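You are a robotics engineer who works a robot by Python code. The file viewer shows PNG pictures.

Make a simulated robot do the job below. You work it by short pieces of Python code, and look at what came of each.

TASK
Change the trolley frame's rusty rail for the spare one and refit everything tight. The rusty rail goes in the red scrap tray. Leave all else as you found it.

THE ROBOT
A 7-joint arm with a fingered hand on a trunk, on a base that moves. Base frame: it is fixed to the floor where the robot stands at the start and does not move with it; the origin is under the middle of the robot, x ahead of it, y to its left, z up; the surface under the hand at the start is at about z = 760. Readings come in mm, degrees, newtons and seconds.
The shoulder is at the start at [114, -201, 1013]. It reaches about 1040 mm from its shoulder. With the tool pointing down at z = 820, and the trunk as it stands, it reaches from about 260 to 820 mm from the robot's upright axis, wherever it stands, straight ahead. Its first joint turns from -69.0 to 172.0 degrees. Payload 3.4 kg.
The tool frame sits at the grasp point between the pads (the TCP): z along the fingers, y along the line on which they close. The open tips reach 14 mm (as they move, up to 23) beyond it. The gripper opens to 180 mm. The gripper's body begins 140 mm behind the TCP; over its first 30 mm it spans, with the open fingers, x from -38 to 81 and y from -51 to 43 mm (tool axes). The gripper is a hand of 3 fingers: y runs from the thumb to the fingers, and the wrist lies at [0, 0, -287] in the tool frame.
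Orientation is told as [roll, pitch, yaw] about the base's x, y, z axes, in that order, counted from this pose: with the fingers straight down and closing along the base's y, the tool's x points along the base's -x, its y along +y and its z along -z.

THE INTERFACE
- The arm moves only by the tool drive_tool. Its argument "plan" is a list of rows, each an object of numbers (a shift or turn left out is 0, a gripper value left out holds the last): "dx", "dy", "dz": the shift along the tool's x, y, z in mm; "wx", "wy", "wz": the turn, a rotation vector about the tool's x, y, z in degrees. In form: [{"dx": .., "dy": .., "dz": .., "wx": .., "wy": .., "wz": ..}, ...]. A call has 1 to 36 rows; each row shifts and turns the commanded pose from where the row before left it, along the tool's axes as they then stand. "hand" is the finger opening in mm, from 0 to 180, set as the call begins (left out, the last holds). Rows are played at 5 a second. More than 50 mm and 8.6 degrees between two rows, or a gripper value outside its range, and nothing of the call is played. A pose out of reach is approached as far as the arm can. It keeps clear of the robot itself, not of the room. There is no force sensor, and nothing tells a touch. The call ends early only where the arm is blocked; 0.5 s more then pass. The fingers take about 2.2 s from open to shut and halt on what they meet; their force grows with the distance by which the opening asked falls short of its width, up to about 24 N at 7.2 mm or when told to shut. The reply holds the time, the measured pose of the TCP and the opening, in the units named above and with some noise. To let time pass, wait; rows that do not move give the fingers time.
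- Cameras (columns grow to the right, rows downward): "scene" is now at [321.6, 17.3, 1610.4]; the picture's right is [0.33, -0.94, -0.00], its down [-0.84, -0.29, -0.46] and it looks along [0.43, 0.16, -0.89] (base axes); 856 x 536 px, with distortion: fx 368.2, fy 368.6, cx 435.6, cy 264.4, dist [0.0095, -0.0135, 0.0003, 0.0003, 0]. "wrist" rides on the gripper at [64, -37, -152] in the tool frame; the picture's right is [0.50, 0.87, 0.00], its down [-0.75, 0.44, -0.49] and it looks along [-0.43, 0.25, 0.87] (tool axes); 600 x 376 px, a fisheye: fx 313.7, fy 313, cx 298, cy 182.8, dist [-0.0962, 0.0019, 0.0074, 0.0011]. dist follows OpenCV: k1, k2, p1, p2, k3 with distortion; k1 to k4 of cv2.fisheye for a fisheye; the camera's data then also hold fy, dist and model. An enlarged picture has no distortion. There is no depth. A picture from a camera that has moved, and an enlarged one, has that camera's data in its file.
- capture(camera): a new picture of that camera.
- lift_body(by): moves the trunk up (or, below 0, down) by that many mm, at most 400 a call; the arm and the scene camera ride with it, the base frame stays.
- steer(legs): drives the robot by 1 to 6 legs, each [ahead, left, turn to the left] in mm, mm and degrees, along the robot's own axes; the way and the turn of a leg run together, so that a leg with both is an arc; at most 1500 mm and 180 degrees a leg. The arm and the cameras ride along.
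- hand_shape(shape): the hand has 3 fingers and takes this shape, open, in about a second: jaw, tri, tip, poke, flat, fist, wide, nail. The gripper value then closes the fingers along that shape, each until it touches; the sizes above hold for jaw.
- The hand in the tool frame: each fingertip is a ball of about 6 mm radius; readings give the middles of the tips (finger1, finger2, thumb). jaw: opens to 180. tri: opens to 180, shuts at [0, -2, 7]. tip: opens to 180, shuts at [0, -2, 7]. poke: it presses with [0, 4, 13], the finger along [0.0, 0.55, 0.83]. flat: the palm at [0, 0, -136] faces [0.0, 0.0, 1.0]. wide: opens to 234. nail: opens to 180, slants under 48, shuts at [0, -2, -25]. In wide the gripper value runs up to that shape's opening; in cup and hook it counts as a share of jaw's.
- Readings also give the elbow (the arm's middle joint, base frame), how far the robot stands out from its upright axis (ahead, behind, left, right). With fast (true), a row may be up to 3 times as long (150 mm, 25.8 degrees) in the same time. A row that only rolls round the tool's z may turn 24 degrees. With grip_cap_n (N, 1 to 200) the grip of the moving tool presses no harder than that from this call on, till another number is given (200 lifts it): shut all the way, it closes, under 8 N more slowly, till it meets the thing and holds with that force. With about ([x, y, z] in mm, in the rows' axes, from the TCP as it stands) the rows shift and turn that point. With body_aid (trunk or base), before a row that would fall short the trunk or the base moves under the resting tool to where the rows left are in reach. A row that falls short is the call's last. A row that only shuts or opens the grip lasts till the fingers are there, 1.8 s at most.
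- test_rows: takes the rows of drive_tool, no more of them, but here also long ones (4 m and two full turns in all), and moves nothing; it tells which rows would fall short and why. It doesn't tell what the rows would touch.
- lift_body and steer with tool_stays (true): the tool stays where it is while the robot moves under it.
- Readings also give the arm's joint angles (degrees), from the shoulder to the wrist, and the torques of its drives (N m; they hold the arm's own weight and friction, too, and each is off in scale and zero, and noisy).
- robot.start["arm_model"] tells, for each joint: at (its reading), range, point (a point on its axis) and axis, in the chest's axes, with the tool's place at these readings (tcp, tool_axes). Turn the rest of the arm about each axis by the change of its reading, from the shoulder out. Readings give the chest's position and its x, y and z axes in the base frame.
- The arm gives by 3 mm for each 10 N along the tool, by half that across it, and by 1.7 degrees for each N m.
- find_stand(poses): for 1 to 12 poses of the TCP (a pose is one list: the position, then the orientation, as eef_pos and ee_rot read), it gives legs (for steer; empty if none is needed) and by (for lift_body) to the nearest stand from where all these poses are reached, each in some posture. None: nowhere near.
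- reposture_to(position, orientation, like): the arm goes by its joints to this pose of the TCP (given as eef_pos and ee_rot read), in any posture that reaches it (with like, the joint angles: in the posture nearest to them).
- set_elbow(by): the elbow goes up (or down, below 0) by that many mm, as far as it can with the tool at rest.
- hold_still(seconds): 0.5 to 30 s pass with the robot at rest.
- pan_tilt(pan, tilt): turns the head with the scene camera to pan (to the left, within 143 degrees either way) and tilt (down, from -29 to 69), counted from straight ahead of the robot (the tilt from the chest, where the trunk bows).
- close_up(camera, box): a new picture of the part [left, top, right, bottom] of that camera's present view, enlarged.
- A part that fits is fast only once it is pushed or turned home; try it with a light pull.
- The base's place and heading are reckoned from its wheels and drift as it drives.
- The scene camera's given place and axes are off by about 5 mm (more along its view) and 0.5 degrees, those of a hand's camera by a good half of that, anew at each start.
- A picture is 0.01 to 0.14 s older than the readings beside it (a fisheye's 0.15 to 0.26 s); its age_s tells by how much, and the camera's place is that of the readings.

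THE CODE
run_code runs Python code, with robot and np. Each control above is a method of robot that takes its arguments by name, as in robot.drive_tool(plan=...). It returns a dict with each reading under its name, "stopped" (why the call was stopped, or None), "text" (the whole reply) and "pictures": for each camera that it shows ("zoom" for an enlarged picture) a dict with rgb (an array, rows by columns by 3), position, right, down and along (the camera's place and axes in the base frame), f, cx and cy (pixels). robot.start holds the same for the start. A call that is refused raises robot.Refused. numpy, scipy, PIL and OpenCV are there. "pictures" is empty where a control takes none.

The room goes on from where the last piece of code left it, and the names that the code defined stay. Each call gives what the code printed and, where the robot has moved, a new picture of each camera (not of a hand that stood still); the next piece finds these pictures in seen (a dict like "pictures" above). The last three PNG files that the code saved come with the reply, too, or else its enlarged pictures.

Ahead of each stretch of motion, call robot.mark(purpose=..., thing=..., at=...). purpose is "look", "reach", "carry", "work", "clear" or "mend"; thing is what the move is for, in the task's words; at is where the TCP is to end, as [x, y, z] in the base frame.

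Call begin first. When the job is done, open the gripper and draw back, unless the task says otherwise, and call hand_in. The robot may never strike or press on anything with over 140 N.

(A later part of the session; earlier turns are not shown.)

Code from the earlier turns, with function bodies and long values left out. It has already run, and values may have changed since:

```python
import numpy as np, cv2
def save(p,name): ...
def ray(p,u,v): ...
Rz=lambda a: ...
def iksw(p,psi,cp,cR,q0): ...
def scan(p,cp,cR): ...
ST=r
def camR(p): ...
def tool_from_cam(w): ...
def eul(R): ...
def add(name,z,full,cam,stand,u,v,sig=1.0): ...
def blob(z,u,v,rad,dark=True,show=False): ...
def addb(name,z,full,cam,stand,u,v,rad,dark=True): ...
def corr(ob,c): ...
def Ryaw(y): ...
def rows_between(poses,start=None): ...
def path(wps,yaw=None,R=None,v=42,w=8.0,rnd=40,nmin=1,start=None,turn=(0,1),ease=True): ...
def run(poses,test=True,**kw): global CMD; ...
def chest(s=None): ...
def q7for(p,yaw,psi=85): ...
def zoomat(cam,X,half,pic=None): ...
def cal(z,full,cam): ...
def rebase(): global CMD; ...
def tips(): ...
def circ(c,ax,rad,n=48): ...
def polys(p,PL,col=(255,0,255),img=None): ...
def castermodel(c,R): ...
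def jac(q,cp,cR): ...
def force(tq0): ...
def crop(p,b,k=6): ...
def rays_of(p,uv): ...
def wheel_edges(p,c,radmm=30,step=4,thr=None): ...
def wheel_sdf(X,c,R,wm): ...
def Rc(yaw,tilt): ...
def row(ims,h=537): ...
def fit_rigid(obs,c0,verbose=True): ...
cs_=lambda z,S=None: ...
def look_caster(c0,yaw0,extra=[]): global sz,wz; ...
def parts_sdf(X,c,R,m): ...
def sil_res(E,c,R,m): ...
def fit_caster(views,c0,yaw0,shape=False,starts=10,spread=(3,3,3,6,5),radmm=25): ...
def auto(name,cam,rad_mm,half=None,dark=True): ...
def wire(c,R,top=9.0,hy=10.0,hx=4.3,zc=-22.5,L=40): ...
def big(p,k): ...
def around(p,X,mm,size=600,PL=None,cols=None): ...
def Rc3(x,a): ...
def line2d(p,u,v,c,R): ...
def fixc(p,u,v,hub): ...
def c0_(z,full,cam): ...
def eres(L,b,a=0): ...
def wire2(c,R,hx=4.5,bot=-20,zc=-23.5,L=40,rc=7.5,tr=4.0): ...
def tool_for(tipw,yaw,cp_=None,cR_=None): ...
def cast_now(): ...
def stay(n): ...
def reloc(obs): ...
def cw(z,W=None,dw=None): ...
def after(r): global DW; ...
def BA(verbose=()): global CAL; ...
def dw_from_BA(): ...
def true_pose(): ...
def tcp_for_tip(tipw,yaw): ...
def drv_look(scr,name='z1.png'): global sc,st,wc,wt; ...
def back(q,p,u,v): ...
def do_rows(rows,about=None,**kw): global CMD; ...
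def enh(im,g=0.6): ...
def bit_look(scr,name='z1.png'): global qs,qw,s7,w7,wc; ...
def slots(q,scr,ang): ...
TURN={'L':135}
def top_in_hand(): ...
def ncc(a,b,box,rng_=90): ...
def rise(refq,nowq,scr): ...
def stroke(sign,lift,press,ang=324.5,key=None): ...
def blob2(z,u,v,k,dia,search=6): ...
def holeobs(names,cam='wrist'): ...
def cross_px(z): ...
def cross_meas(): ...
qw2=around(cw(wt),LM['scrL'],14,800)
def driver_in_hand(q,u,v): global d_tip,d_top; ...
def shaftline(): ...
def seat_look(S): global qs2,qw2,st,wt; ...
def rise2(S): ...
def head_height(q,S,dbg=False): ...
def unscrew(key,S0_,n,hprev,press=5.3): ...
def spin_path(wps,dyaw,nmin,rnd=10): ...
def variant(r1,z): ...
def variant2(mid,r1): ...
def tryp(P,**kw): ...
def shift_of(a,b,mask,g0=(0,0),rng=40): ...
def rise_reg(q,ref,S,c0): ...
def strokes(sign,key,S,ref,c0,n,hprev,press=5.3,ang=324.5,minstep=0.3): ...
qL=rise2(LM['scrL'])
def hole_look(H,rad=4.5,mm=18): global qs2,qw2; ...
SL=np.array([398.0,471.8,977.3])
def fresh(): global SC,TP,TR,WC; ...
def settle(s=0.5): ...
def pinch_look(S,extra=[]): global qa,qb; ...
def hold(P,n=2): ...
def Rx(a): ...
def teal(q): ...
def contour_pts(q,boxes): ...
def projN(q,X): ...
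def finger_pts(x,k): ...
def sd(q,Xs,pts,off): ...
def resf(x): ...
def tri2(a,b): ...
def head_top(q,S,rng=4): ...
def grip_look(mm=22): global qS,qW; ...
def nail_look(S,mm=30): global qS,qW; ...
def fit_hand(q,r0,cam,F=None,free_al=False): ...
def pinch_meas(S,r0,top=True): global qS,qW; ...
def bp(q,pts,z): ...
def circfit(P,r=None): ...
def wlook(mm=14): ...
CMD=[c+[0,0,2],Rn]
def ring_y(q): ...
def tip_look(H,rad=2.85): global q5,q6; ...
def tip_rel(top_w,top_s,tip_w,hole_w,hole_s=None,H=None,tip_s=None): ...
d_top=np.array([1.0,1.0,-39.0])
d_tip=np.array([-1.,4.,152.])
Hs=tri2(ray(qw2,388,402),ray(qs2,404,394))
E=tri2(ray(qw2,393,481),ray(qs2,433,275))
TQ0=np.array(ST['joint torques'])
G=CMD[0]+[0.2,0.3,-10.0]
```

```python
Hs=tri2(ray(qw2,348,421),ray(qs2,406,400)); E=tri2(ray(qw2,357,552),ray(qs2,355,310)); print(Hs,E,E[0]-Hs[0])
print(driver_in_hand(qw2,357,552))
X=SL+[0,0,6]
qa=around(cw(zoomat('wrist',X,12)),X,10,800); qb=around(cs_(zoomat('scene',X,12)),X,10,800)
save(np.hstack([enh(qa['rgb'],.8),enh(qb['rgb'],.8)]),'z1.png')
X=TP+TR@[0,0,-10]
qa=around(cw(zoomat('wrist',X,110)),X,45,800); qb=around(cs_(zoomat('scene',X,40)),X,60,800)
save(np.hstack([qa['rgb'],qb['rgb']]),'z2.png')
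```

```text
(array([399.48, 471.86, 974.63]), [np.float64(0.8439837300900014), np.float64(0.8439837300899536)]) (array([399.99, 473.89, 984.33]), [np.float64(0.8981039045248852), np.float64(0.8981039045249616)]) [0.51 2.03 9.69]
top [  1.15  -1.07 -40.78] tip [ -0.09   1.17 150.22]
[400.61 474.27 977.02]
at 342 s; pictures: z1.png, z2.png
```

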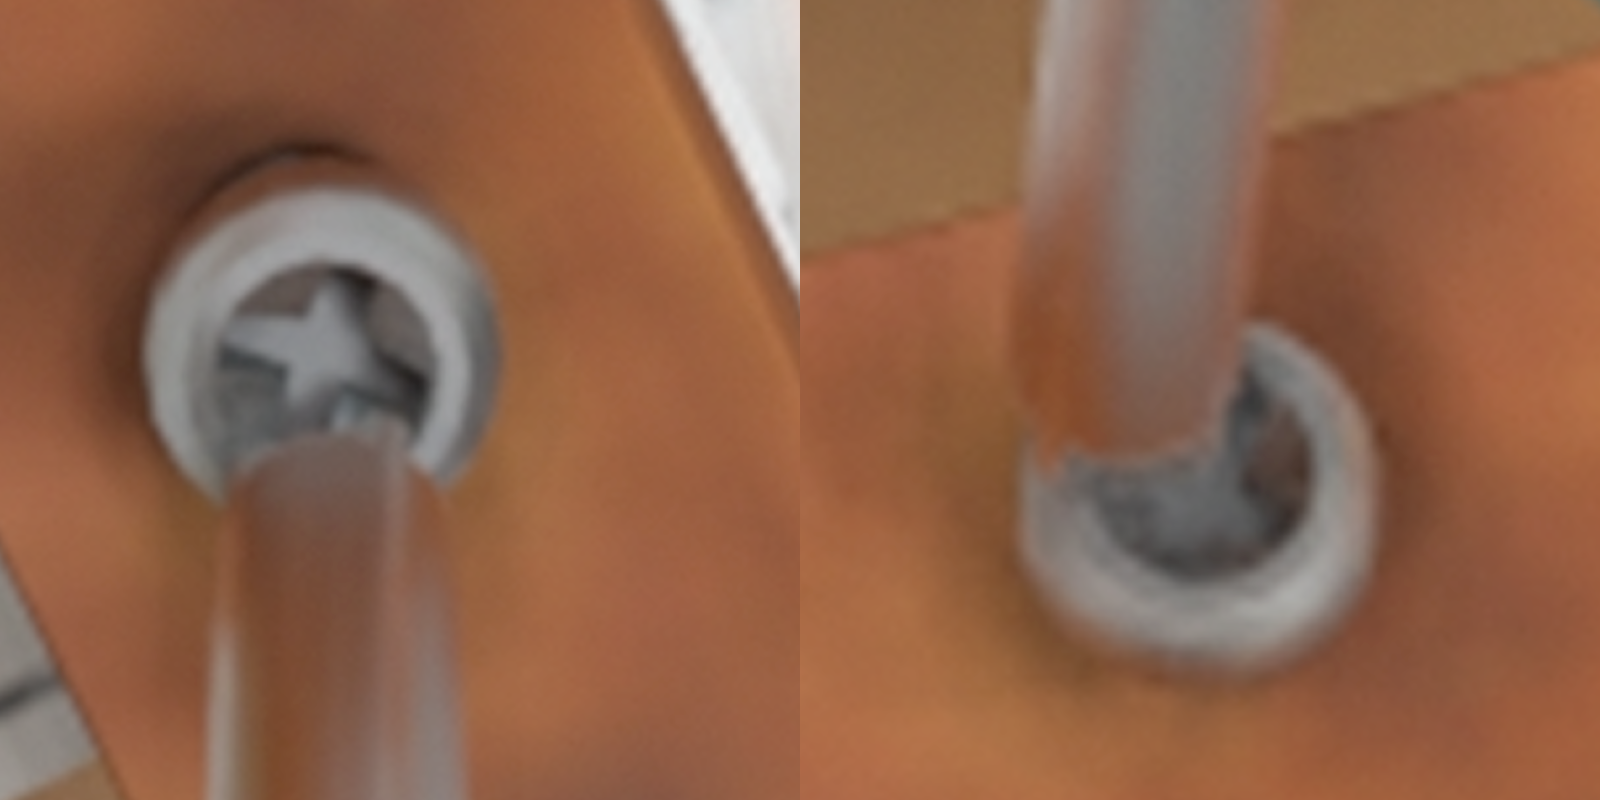

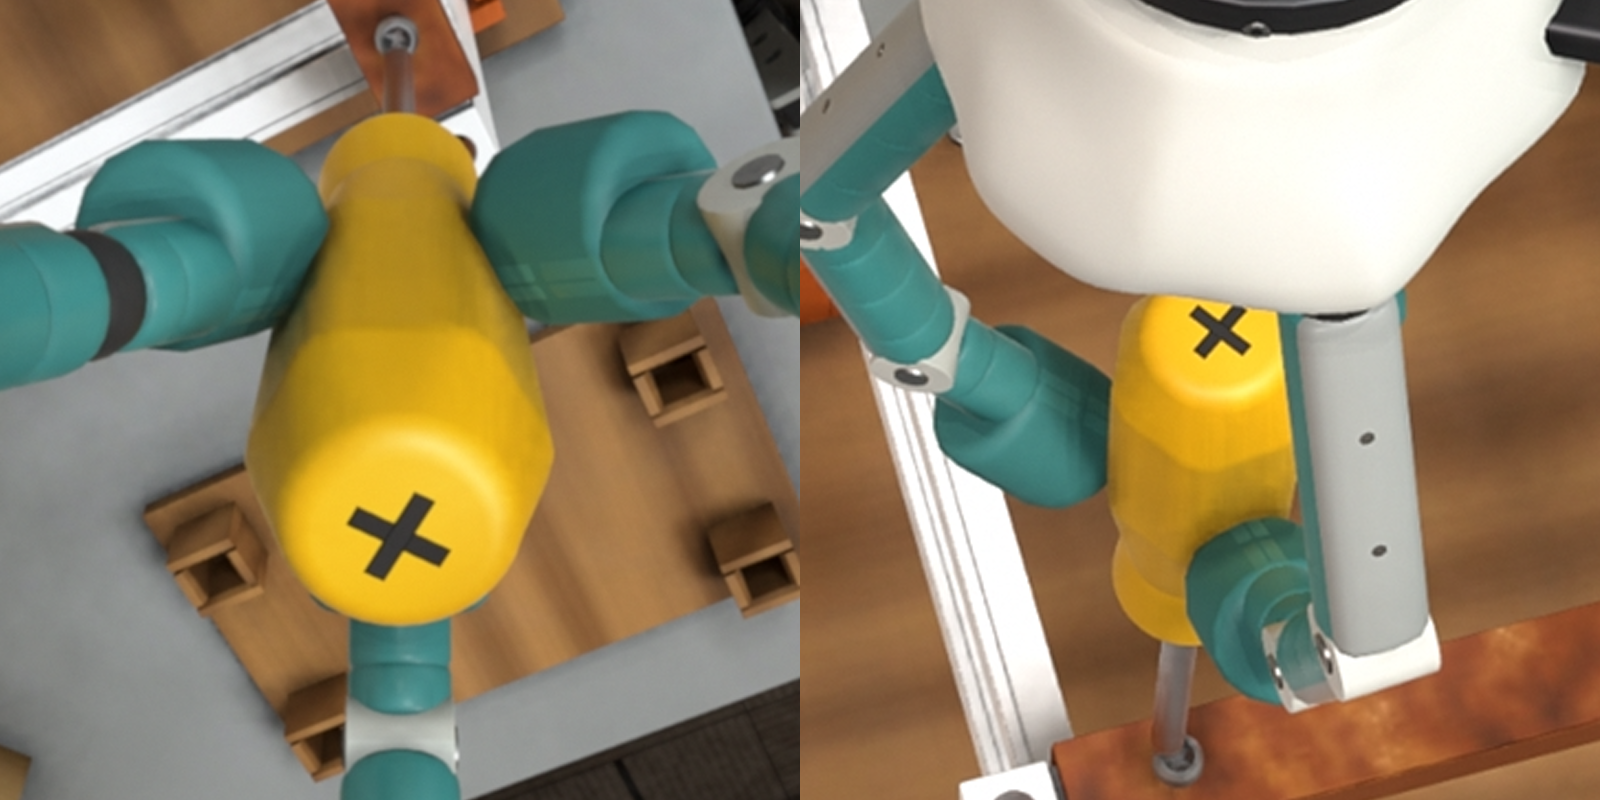

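```python
G=CMD[0]+[-0.6,-1.8,7.0]
robot.mark(purpose='mend',thing='left screw',at=list(G))
r=run(hold(path([CMD[0]+[0,0,6.5],G],v=4,rnd=1),3))
print(top_in_hand())
seat_look(SL); print(TP+TR@d_tip,force(TQ0))
```

```text
t 343.5 stop None | tcp [ 398.7   468.92 1127.92] [ 0.08  0.02 37.76] | read [398.3, 467.2, 1128.0] | err [-1.67 -1.41  0.62] [ 0.08  0.02 -0.24] | w 26.7
   q [108.0, 72.2, -84.6, 135.2, -70.7, 101.4, 138.3] tq [13.43, -3.15, 6.03, -2.14, 0.95, -0.1, -0.04] tips [[14.2, 7.1, 6.3], [-14.5, 7.6, 5.1], [0.4, -17.4, 5.6]] chest [61.8, 585.5, 1291.0]
(array([  1.38,  -1.75, -40.23]), np.float64(-0.7162230375345365))
[397.89 470.03 977.71] [-0.14 -0.21  0.19]
at 344 s; pictures: scene, wrist, z1.png
```

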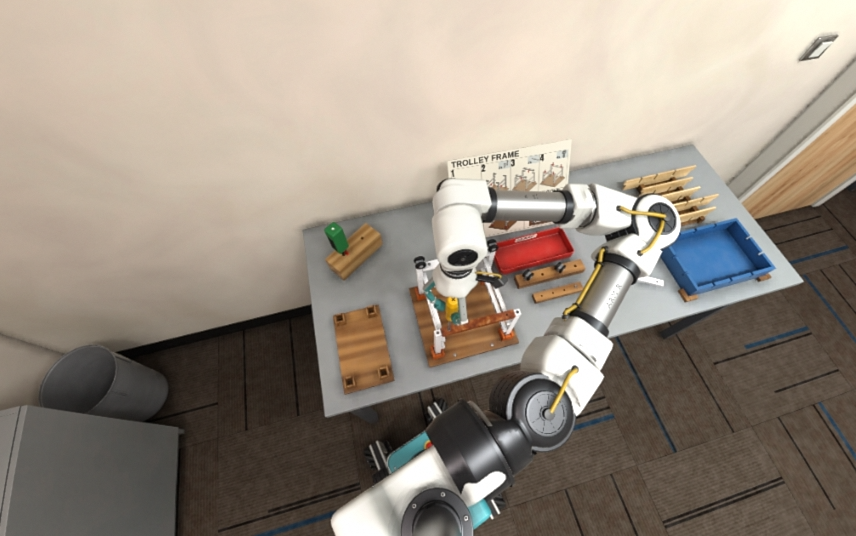

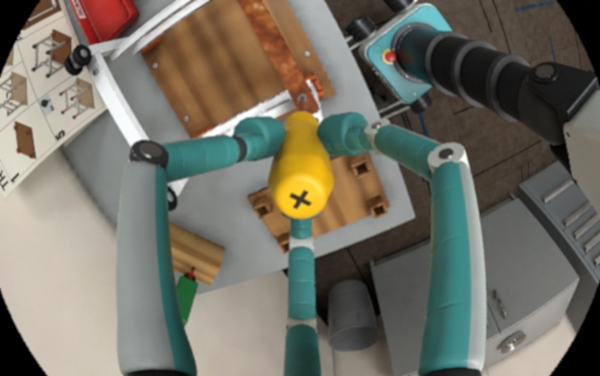

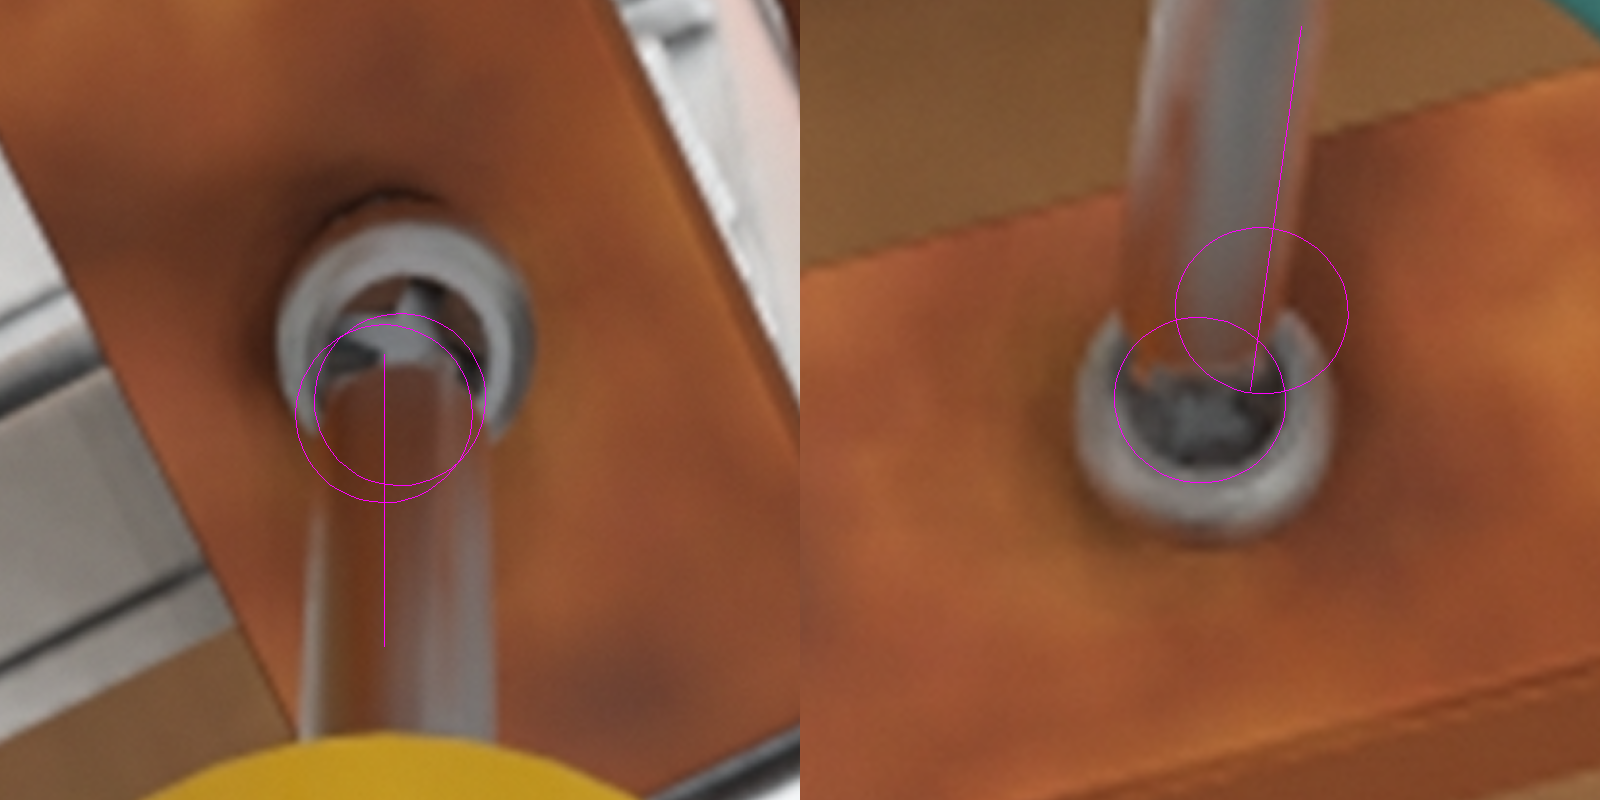

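```python
Hs=tri2(ray(qw2,408,356),ray(qs2,404,394)); E=tri2(ray(qw2,402,453),ray(qs2,402,285)); 
print(driver_in_hand(qw2,402,453)); print(Hs,E,E[0]-Hs[0]+TR@(d_tip-d_top)/191*8.6)
```

```text
top [  1.41  -1.76 -40.28] tip [ -1.08   2.54 150.72]
[397.83 471.71 977.21]
(array([397.83, 471.14, 976.45]), [np.float64(0.7303062966451174), np.float64(0.730306296645236)]) (array([398.29, 471.5 , 987.38]), [np.float64(0.6688884964757738), np.float64(0.6688884964756963)]) [0.42 0.59 2.33]
at 344 s; pictures: 1131_zoom.png
```

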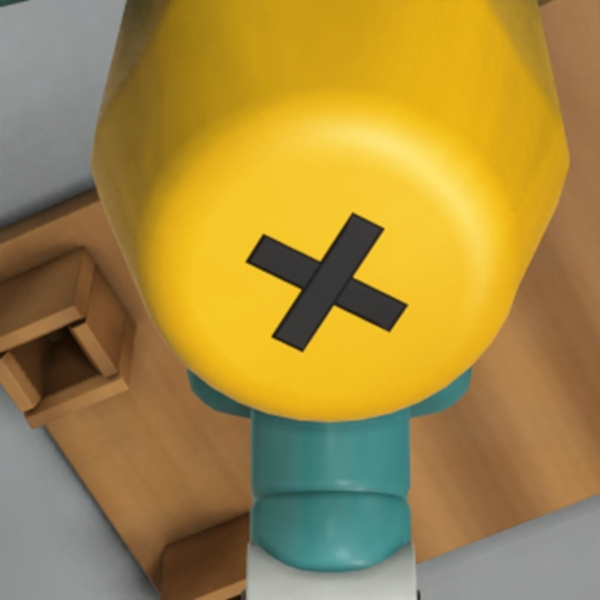

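```python
G=CMD[0]+[-1.0,-1.6,-4.0]
robot.mark(purpose='work',thing='left screw',at=list(G))
r=run(hold(path([G],v=2.5),3))
print(top_in_hand())
seat_look(SL); print(TP+TR@d_tip,force(TQ0))
```

```text
t 344.6 stop None | tcp [ 398.05  469.39 1124.44] [ 0.22  0.   37.8 ] | read [396.7, 467.4, 1124.4] | err [-1.33  0.65  1.14] [ 0.22  0.   -0.2 ] | w 27.0
   q [107.7, 72.6, -84.7, 135.5, -71.1, 101.2, 138.2] tq [11.78, -2.78, 5.11, -1.56, 0.69, -0.13, -0.1] tips [[14.2, 7.1, 6.3], [-14.5, 7.6, 5.1], [0.4, -17.4, 5.6]] chest [61.5, 585.5, 1291.0]
(array([  1.6 ,  -1.78, -40.58]), np.float64(-0.6956634717414953))
[396.97 472.51 973.74] [-0.25 -0.1  -4.35]
at 345 s; pictures: scene, wrist, z1.png
```

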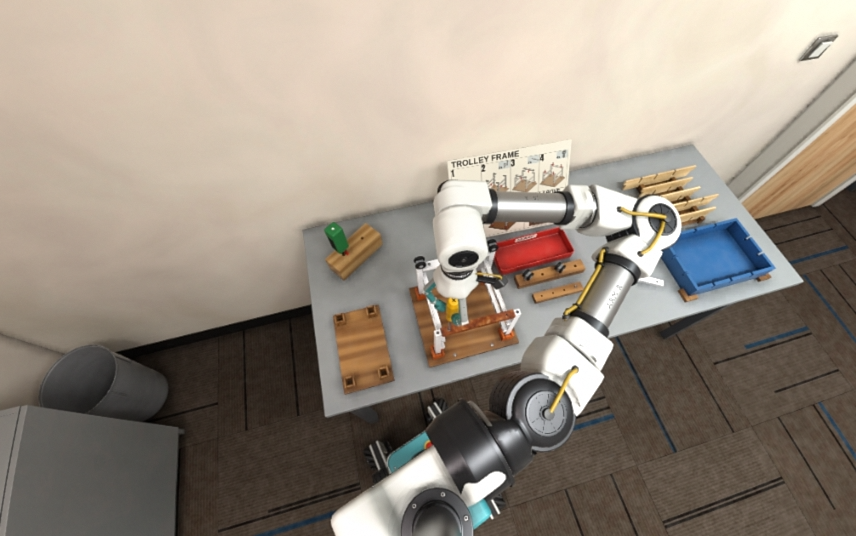

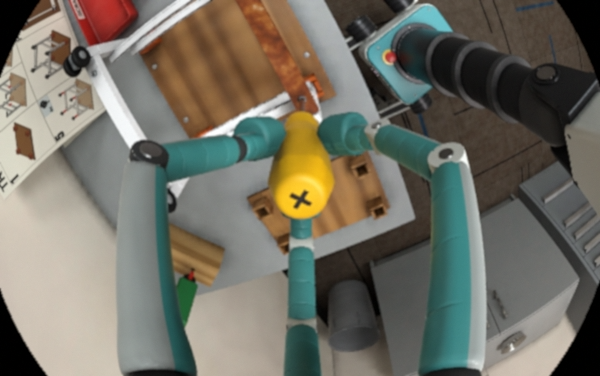

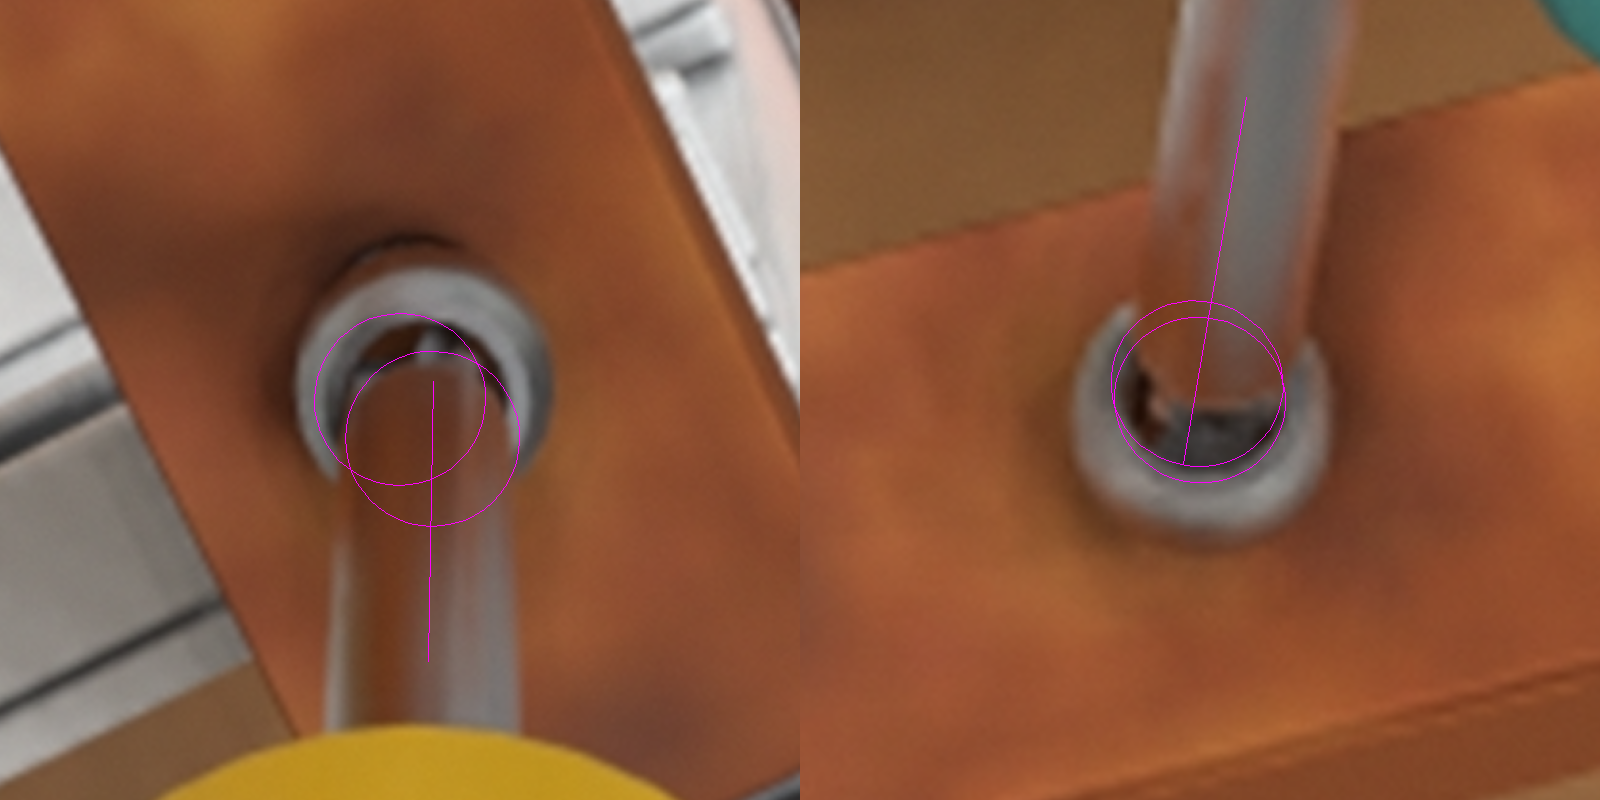

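```python
AB=[-0.5,1.5,0]
d=CMD[1].T@np.array([-0.3,0.6,-4.2])
seq=[6,12]+[ (300-30)/12]*12+[12]
rows=[dict(dx=d[0]*.6,dy=d[1]*.6,dz=d[2]*.6),dict(dx=d[0]*.4,dy=d[1]*.4,dz=d[2]*.4)]+[dict(wz=-w) for w in seq]
robot.mark(purpose='work',thing='left screw',at=list(CMD[0]+[0,0,-4.2]))
r=do_rows(rows,about=AB); after(r); TURN['L']+=300
print(force(TQ0),top_in_hand())
q=rise2(SL); print(rise_reg(q,qL,SL,np.array([402,394])))
seat_look(SL)
```

```text
t 348.6 stop None | tcp [ 396.95  469.27 1122.94] [ -0.25   0.18 -22.39] | read [395.3, 468.2, 1123.5] | err [-0.57 -0.35  3.84] [-0.25  0.18 -0.39] | w 27.3
   q [92.9, 70.8, -68.7, 135.4, -72.4, 105.9, -159.6] tq [10.74, -0.33, 3.05, -0.41, 0.01, -0.31, -0.12] tips [[13.6, 8.2, 4.6], [-14.3, 6.4, 5.8], [0.4, -17.4, 5.6]] chest [60.4, 584.5, 1292.3]
[  0.14   0.25 -13.2 ] (array([  0.52,  -1.85, -41.  ]), np.float64(1.000140535341732))
(-1.37, -0.31, array([ 8.5, 29.6]))
at 349 s; pictures: scene, wrist, z1.png
```

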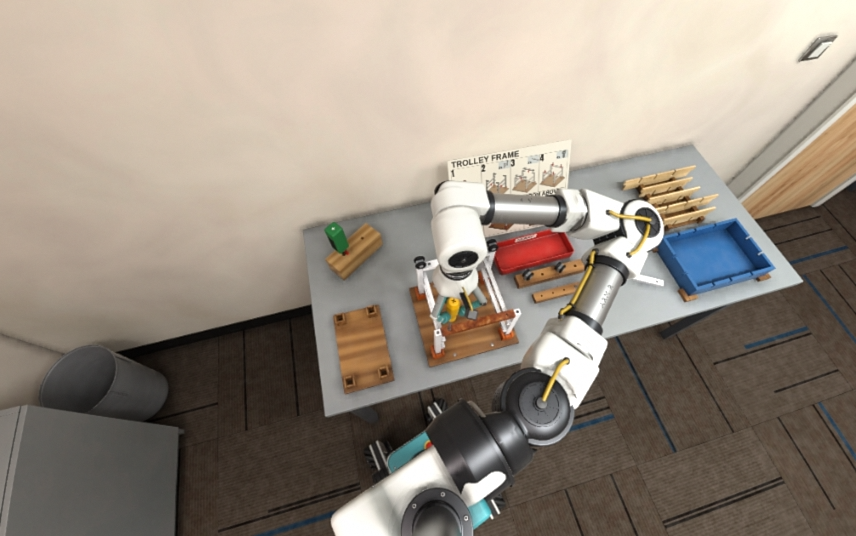

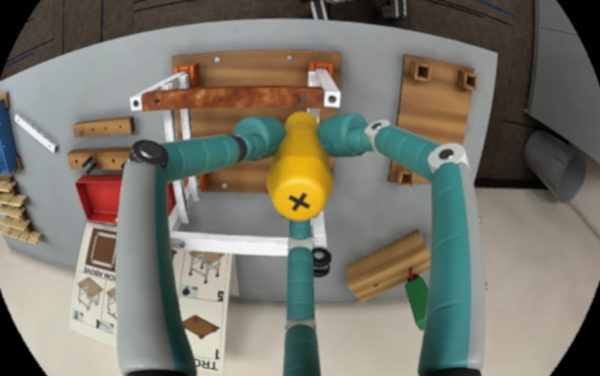

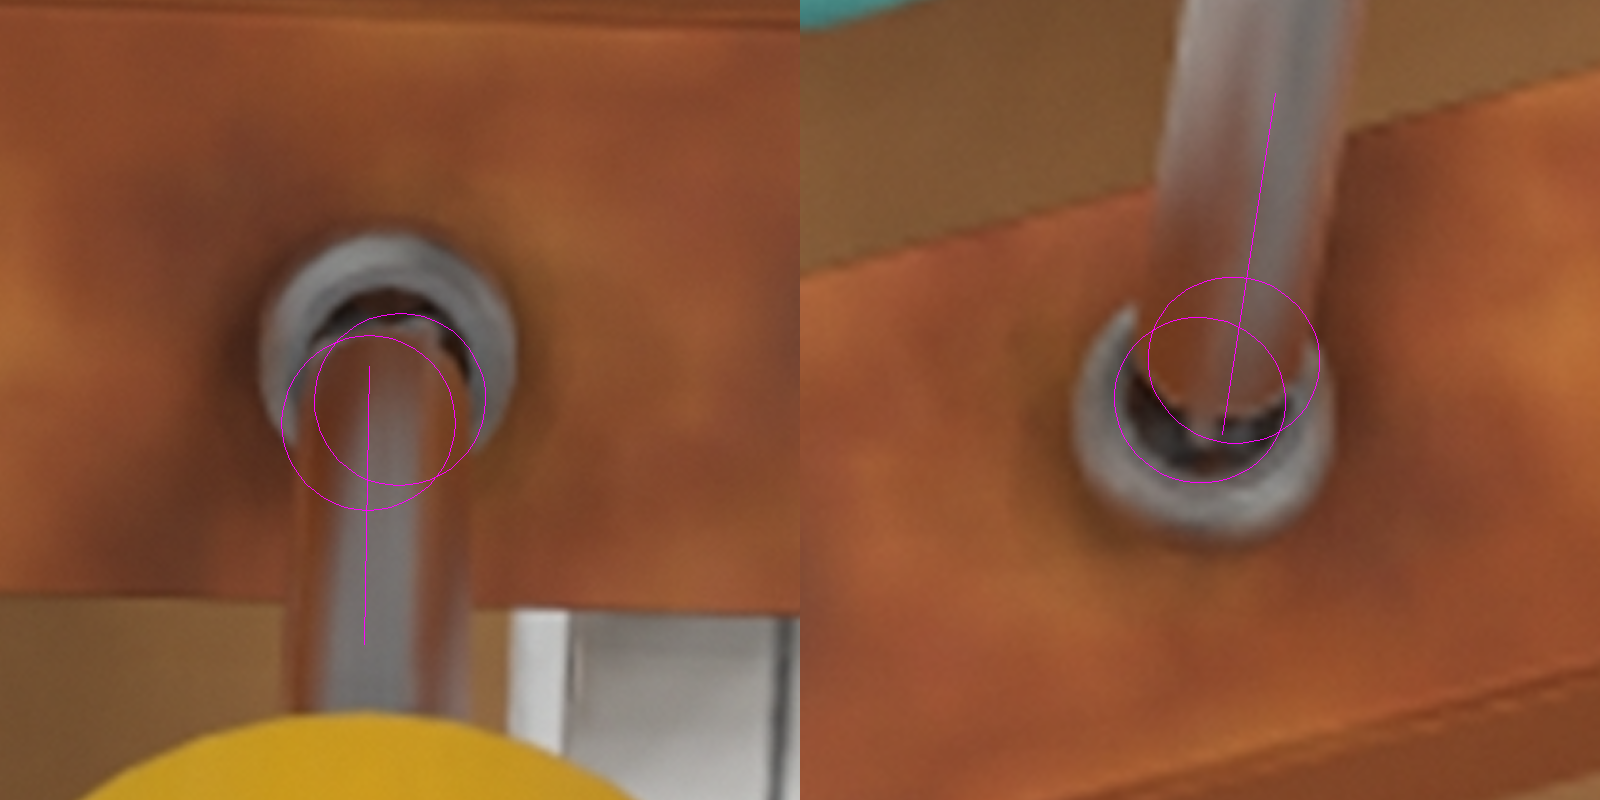

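```python
refL1=q; cL1=np.array([403.,398.])
robot.mark(purpose='work',thing='left screw',at=list(CMD[0]+[0,0,-0.6]))
r=stroke(+1,4.2,4.8,key='L'); q=rise2(SL); print(rise_reg(q,refL1,SL,cL1),top_in_hand())
seat_look(SL)
```

```text
t 356.3 stop None | tcp [ 396.65  470.43 1124.99] [  0.02   0.2  -22.79] | read [395.4, 468.4, 1123.4] | err [-0.87  0.81  6.49] [ 0.02  0.2  -0.79] | w 27.3
   q [93.0, 71.0, -68.5, 135.5, -72.3, 105.8, -159.3] tq [9.66, -0.72, 3.54, -0.62, -0.01, -0.22, -0.12] tips [[14.5, 6.6, 6.2], [-15.7, 8.2, 6.1], [0.4, -17.4, 5.6]] chest [60.8, 584.9, 1290.3]
force [  0.43   0.04 -12.45] {'L': 3202.5, 'R': 2163.0}
(0.32, 0.15, array([-8.2,  0. ])) (array([  1.08,  -1.54, -41.29]), np.float64(-0.5277866289909106))
at 356 s; pictures: scene, wrist, z1.png
```

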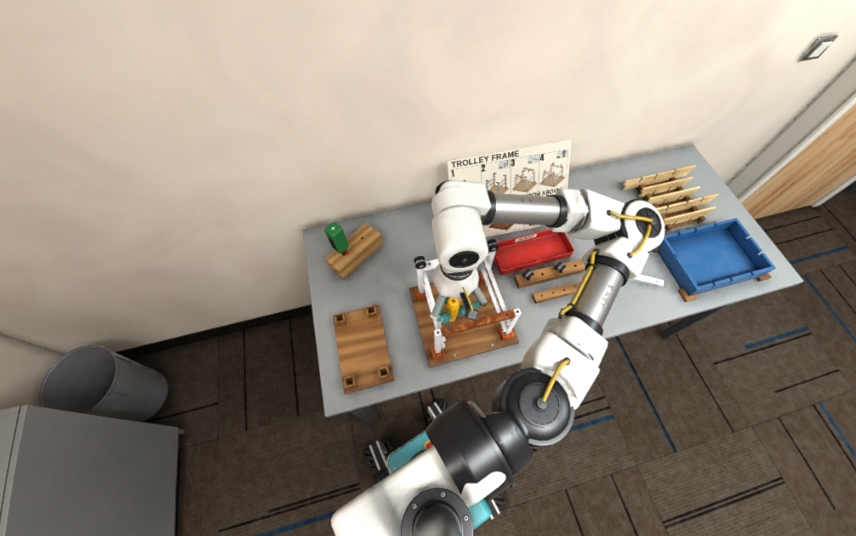

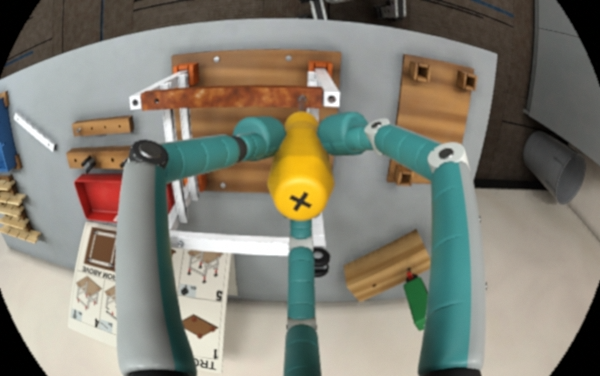

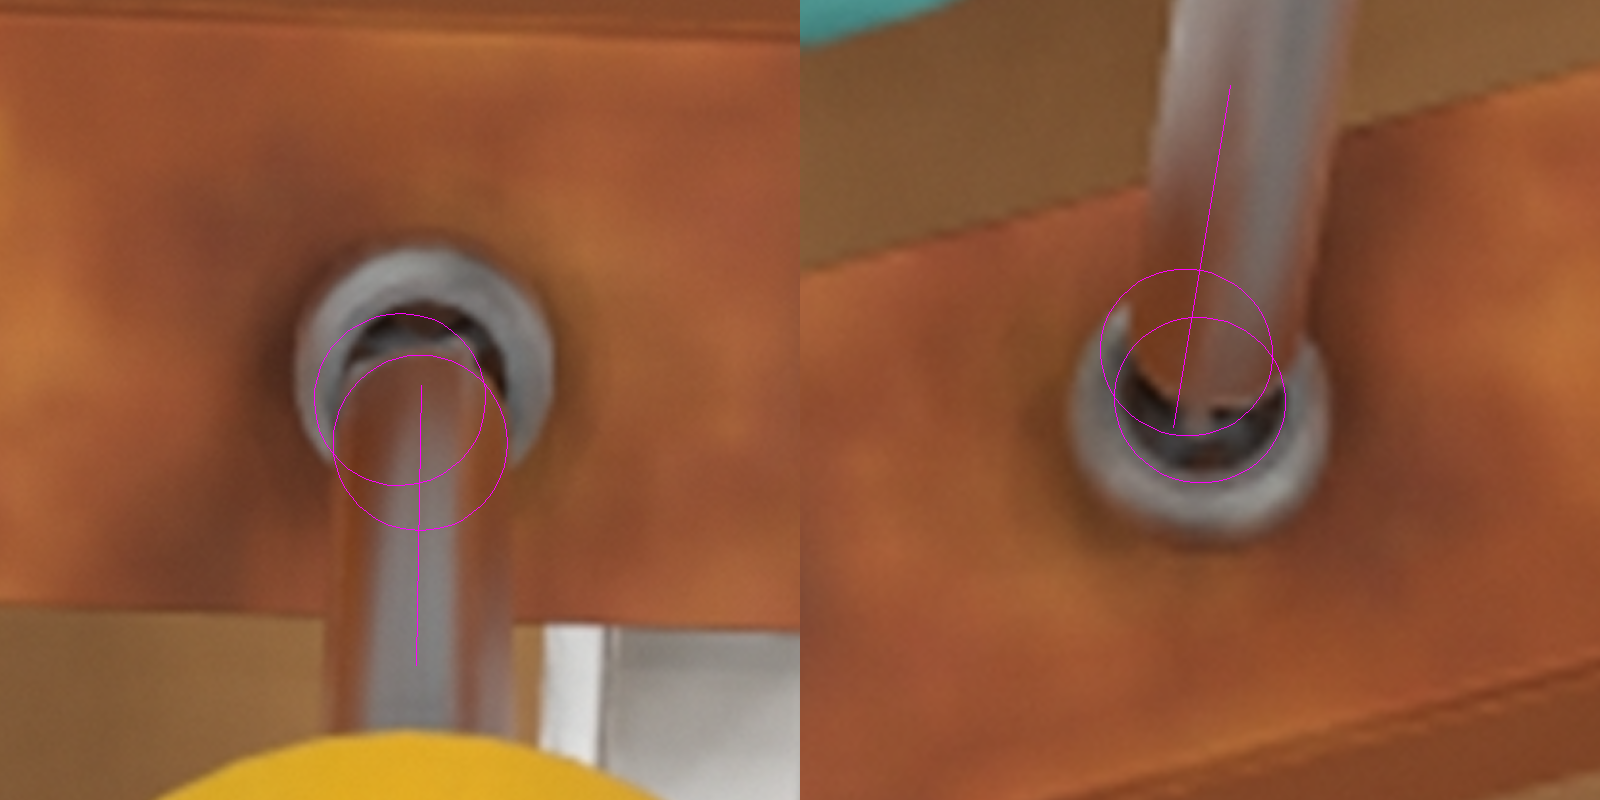

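```python
refL2=q
robot.mark(purpose='work',thing='left screw',at=list(CMD[0]+[0,0,-1.5]))
r=stroke(+1,4.3,5.8,key='L'); q=rise2(SL); print(rise_reg(q,refL1,SL,cL1),top_in_hand())
seat_look(SL)
```

```text
t 364.0 stop None | tcp [ 397.02  468.52 1122.39] [  0.05   0.22 -22.72] | read [395.0, 468.2, 1124.1] | err [-0.5  -1.1   5.39] [ 0.05  0.22 -0.72] | w 28.1
   q [96.2, 71.5, -72.0, 135.6, -72.0, 104.7, -159.8] tq [9.6, -0.81, 2.69, -0.08, -0.16, -0.35, -0.11] tips [[14.5, 6.6, 6.2], [-14.6, 7.1, 4.9], [0.2, -16.8, 5.2]] chest [61.6, 585.1, 1291.0]
force [  0.19   0.5  -15.69] {'L': 3527.0, 'R': 2163.0}
(0.09, 0.06, array([-6.1, -0.7])) (array([  1.15,  -2.1 , -41.91]), np.float64(-0.1746634594379906))
at 364 s; pictures: scene, wrist, z1.png
```

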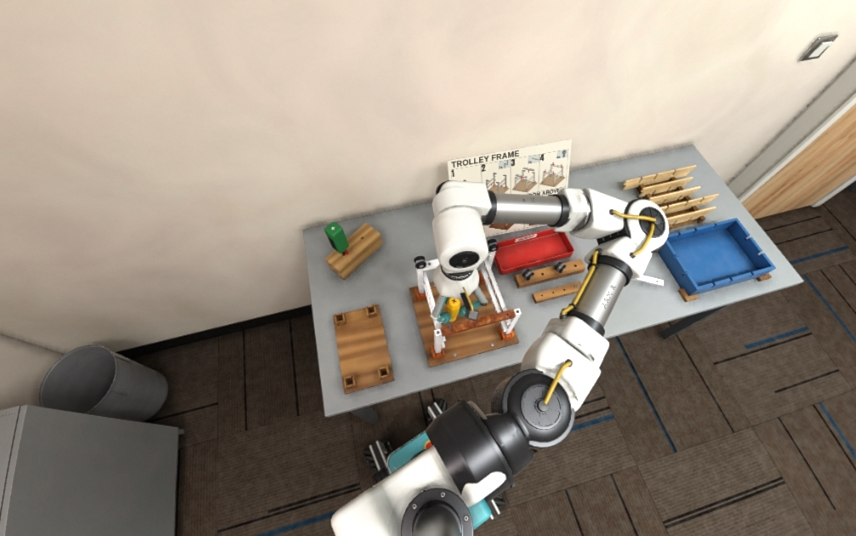

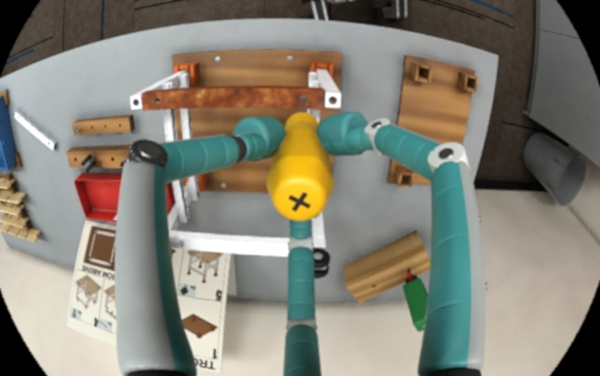

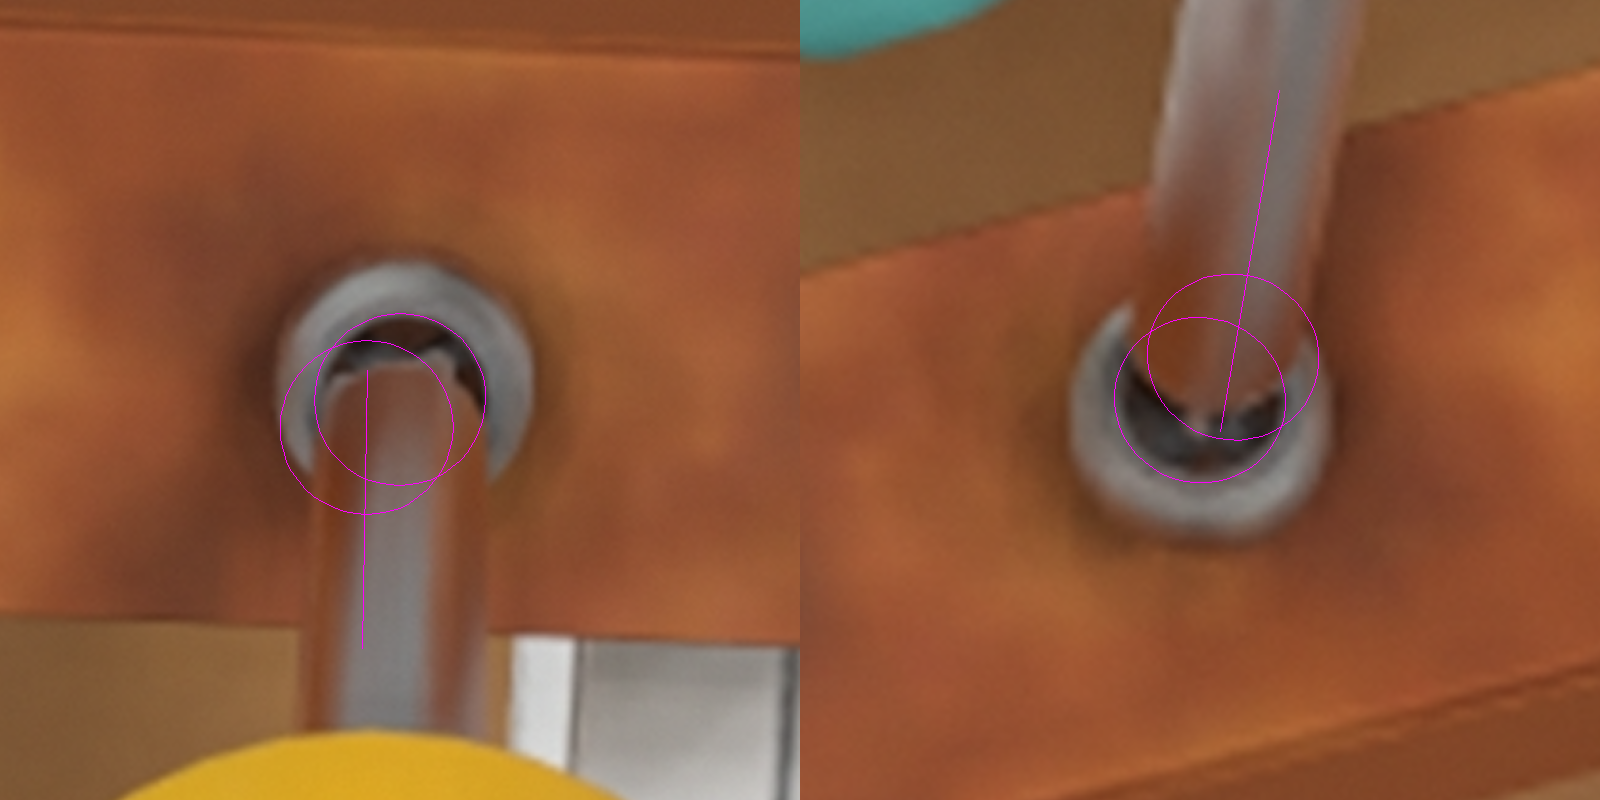

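```python
qpre_w,qpre_s=qw2,qs2
G=CMD[0]+[3,0,22]
robot.mark(purpose='clear',thing='left screw',at=list(G))
r=run(hold(path([CMD[0]+[0,0,5],CMD[0]+[1.2,0,7],G],v=4,rnd=1),3))
seat_look(SL); print(rise_reg(qs2,refL1,SL,cL1),force(TQ0))
```

```text
t 366.3 stop None | tcp [ 400.41  469.12 1140.38] [  0.04   0.22 -22.15] | read [399.1, 467.9, 1139.8] | err [-0.11 -0.5   1.38] [ 0.04  0.22 -0.15] | w 27.6
   q [97.4, 70.5, -70.6, 134.1, -70.2, 106.5, -160.1] tq [12.86, -0.61, 5.64, -2.19, 0.88, -0.19, -0.08] tips [[14.2, 8.7, 5.8], [-15.2, 6.9, 5.7], [0.2, -16.8, 5.2]] chest [61.8, 584.7, 1290.2]
(0.28, -0.05, array([-0.7, -6.6])) [-0.1  -0.07 -1.15]
at 366 s; pictures: scene, wrist, z1.png
```

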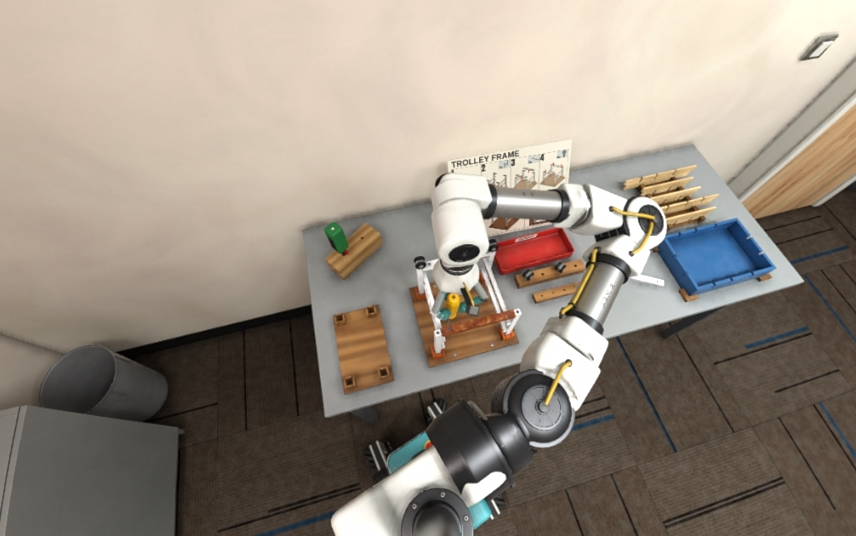

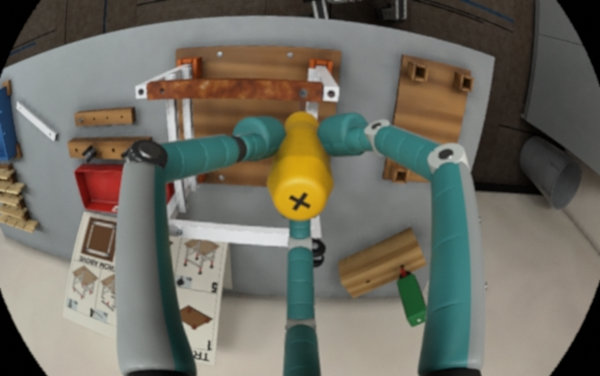

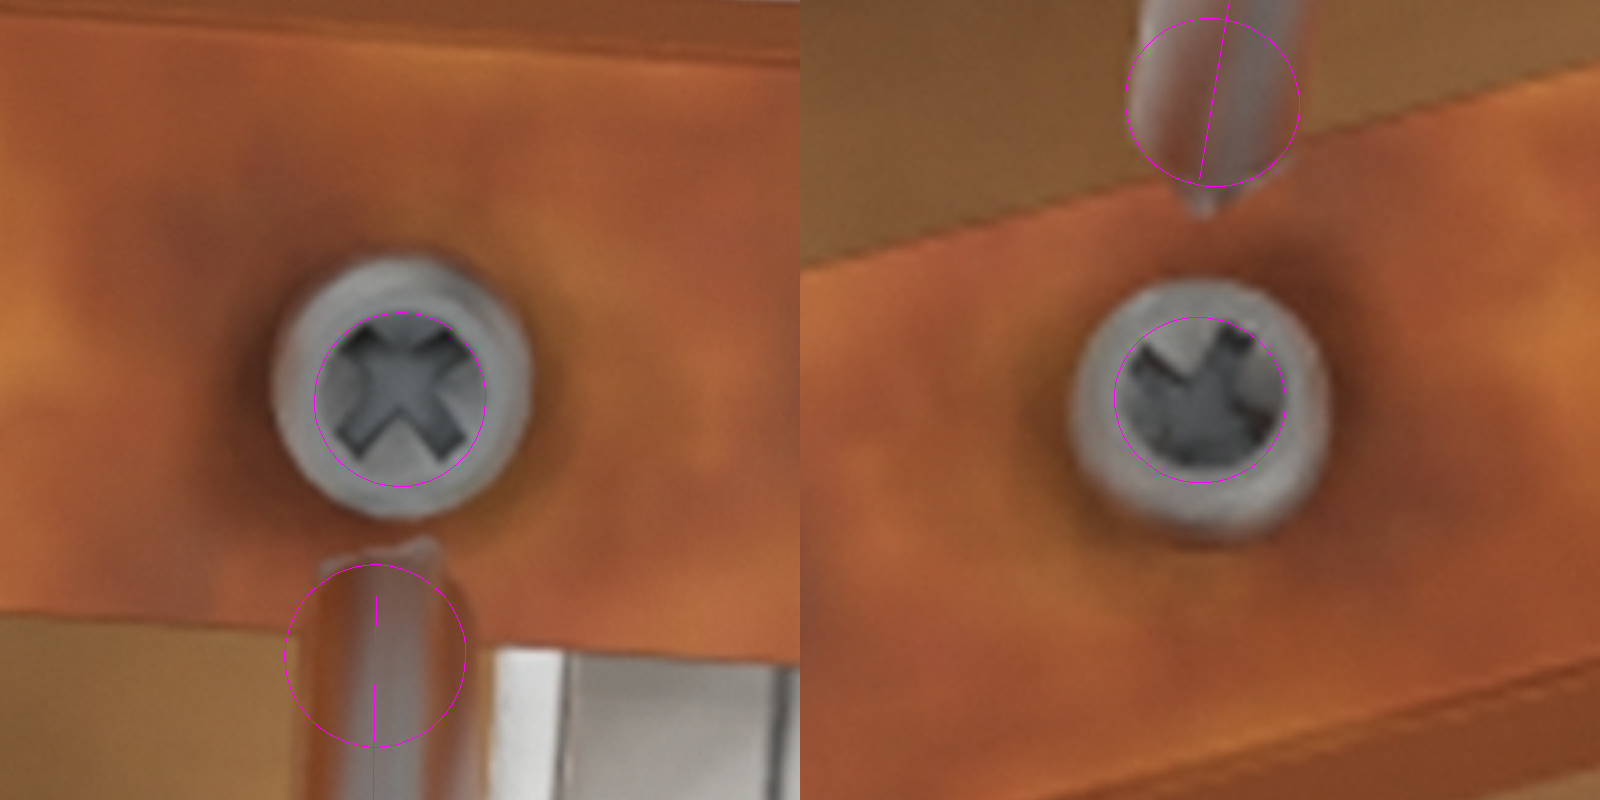

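```python
qfree0_w,qfree0_s=qw2,qs2
print(driver_in_hand(qw2,392,652))
Hs=tri2(ray(qw2,401,394),ray(qs2,402,394))[0]; print(Hs)
Rn=Rz(-192)@CMD[1]; G=np.array([398.0,471.6,979.3])-Rn@d_tip+[0.6,-0.3,0]
print(G,eul(Rn))
robot.mark(purpose='reach',thing='left screw',at=list(G))
P=spin_path([G+[0,0,5]],-192,8); P=hold(P+[(G+[0,0,2.5],Rn),(G,Rn)],3)
r=run(P); TQ0=np.array(ST['joint torques'])
print(top_in_hand()); seat_look(SL); print(TP+TR@d_tip)
```

```text
top [  0.54  -1.58 -40.71] tip [ -0.55   2.9  150.29]
[401.52 471.91 990.1 ]
[397.52 471.78 979.16]
[ 400.68  473.39 1129.59] [  0.   0. 146.]
t 369.8 stop None | tcp [ 398.4   472.35 1130.85] [ -0.05  -0.25 145.99] | read [398.4, 472.3, 1130.3] | err [-2.28 -1.04  1.26] [-0.05 -0.25 -0.01] | w 27.2
   q [106.6, 71.2, -82.5, 134.7, -70.5, 102.1, 30.7] tq [12.66, -2.63, 5.99, -1.92, 0.81, -0.15, -0.13] tips [[14.5, 6.7, 5.7], [-15.2, 6.9, 5.7], [-0.1, -16.7, 5.9]] chest [61.8, 584.7, 1290.6]
(array([  0.89,  -2.33, -40.87]), np.float64(0.008175318348106652))
[395.84 470.74 980.57]
at 370 s; pictures: scene, wrist, z1.png
```

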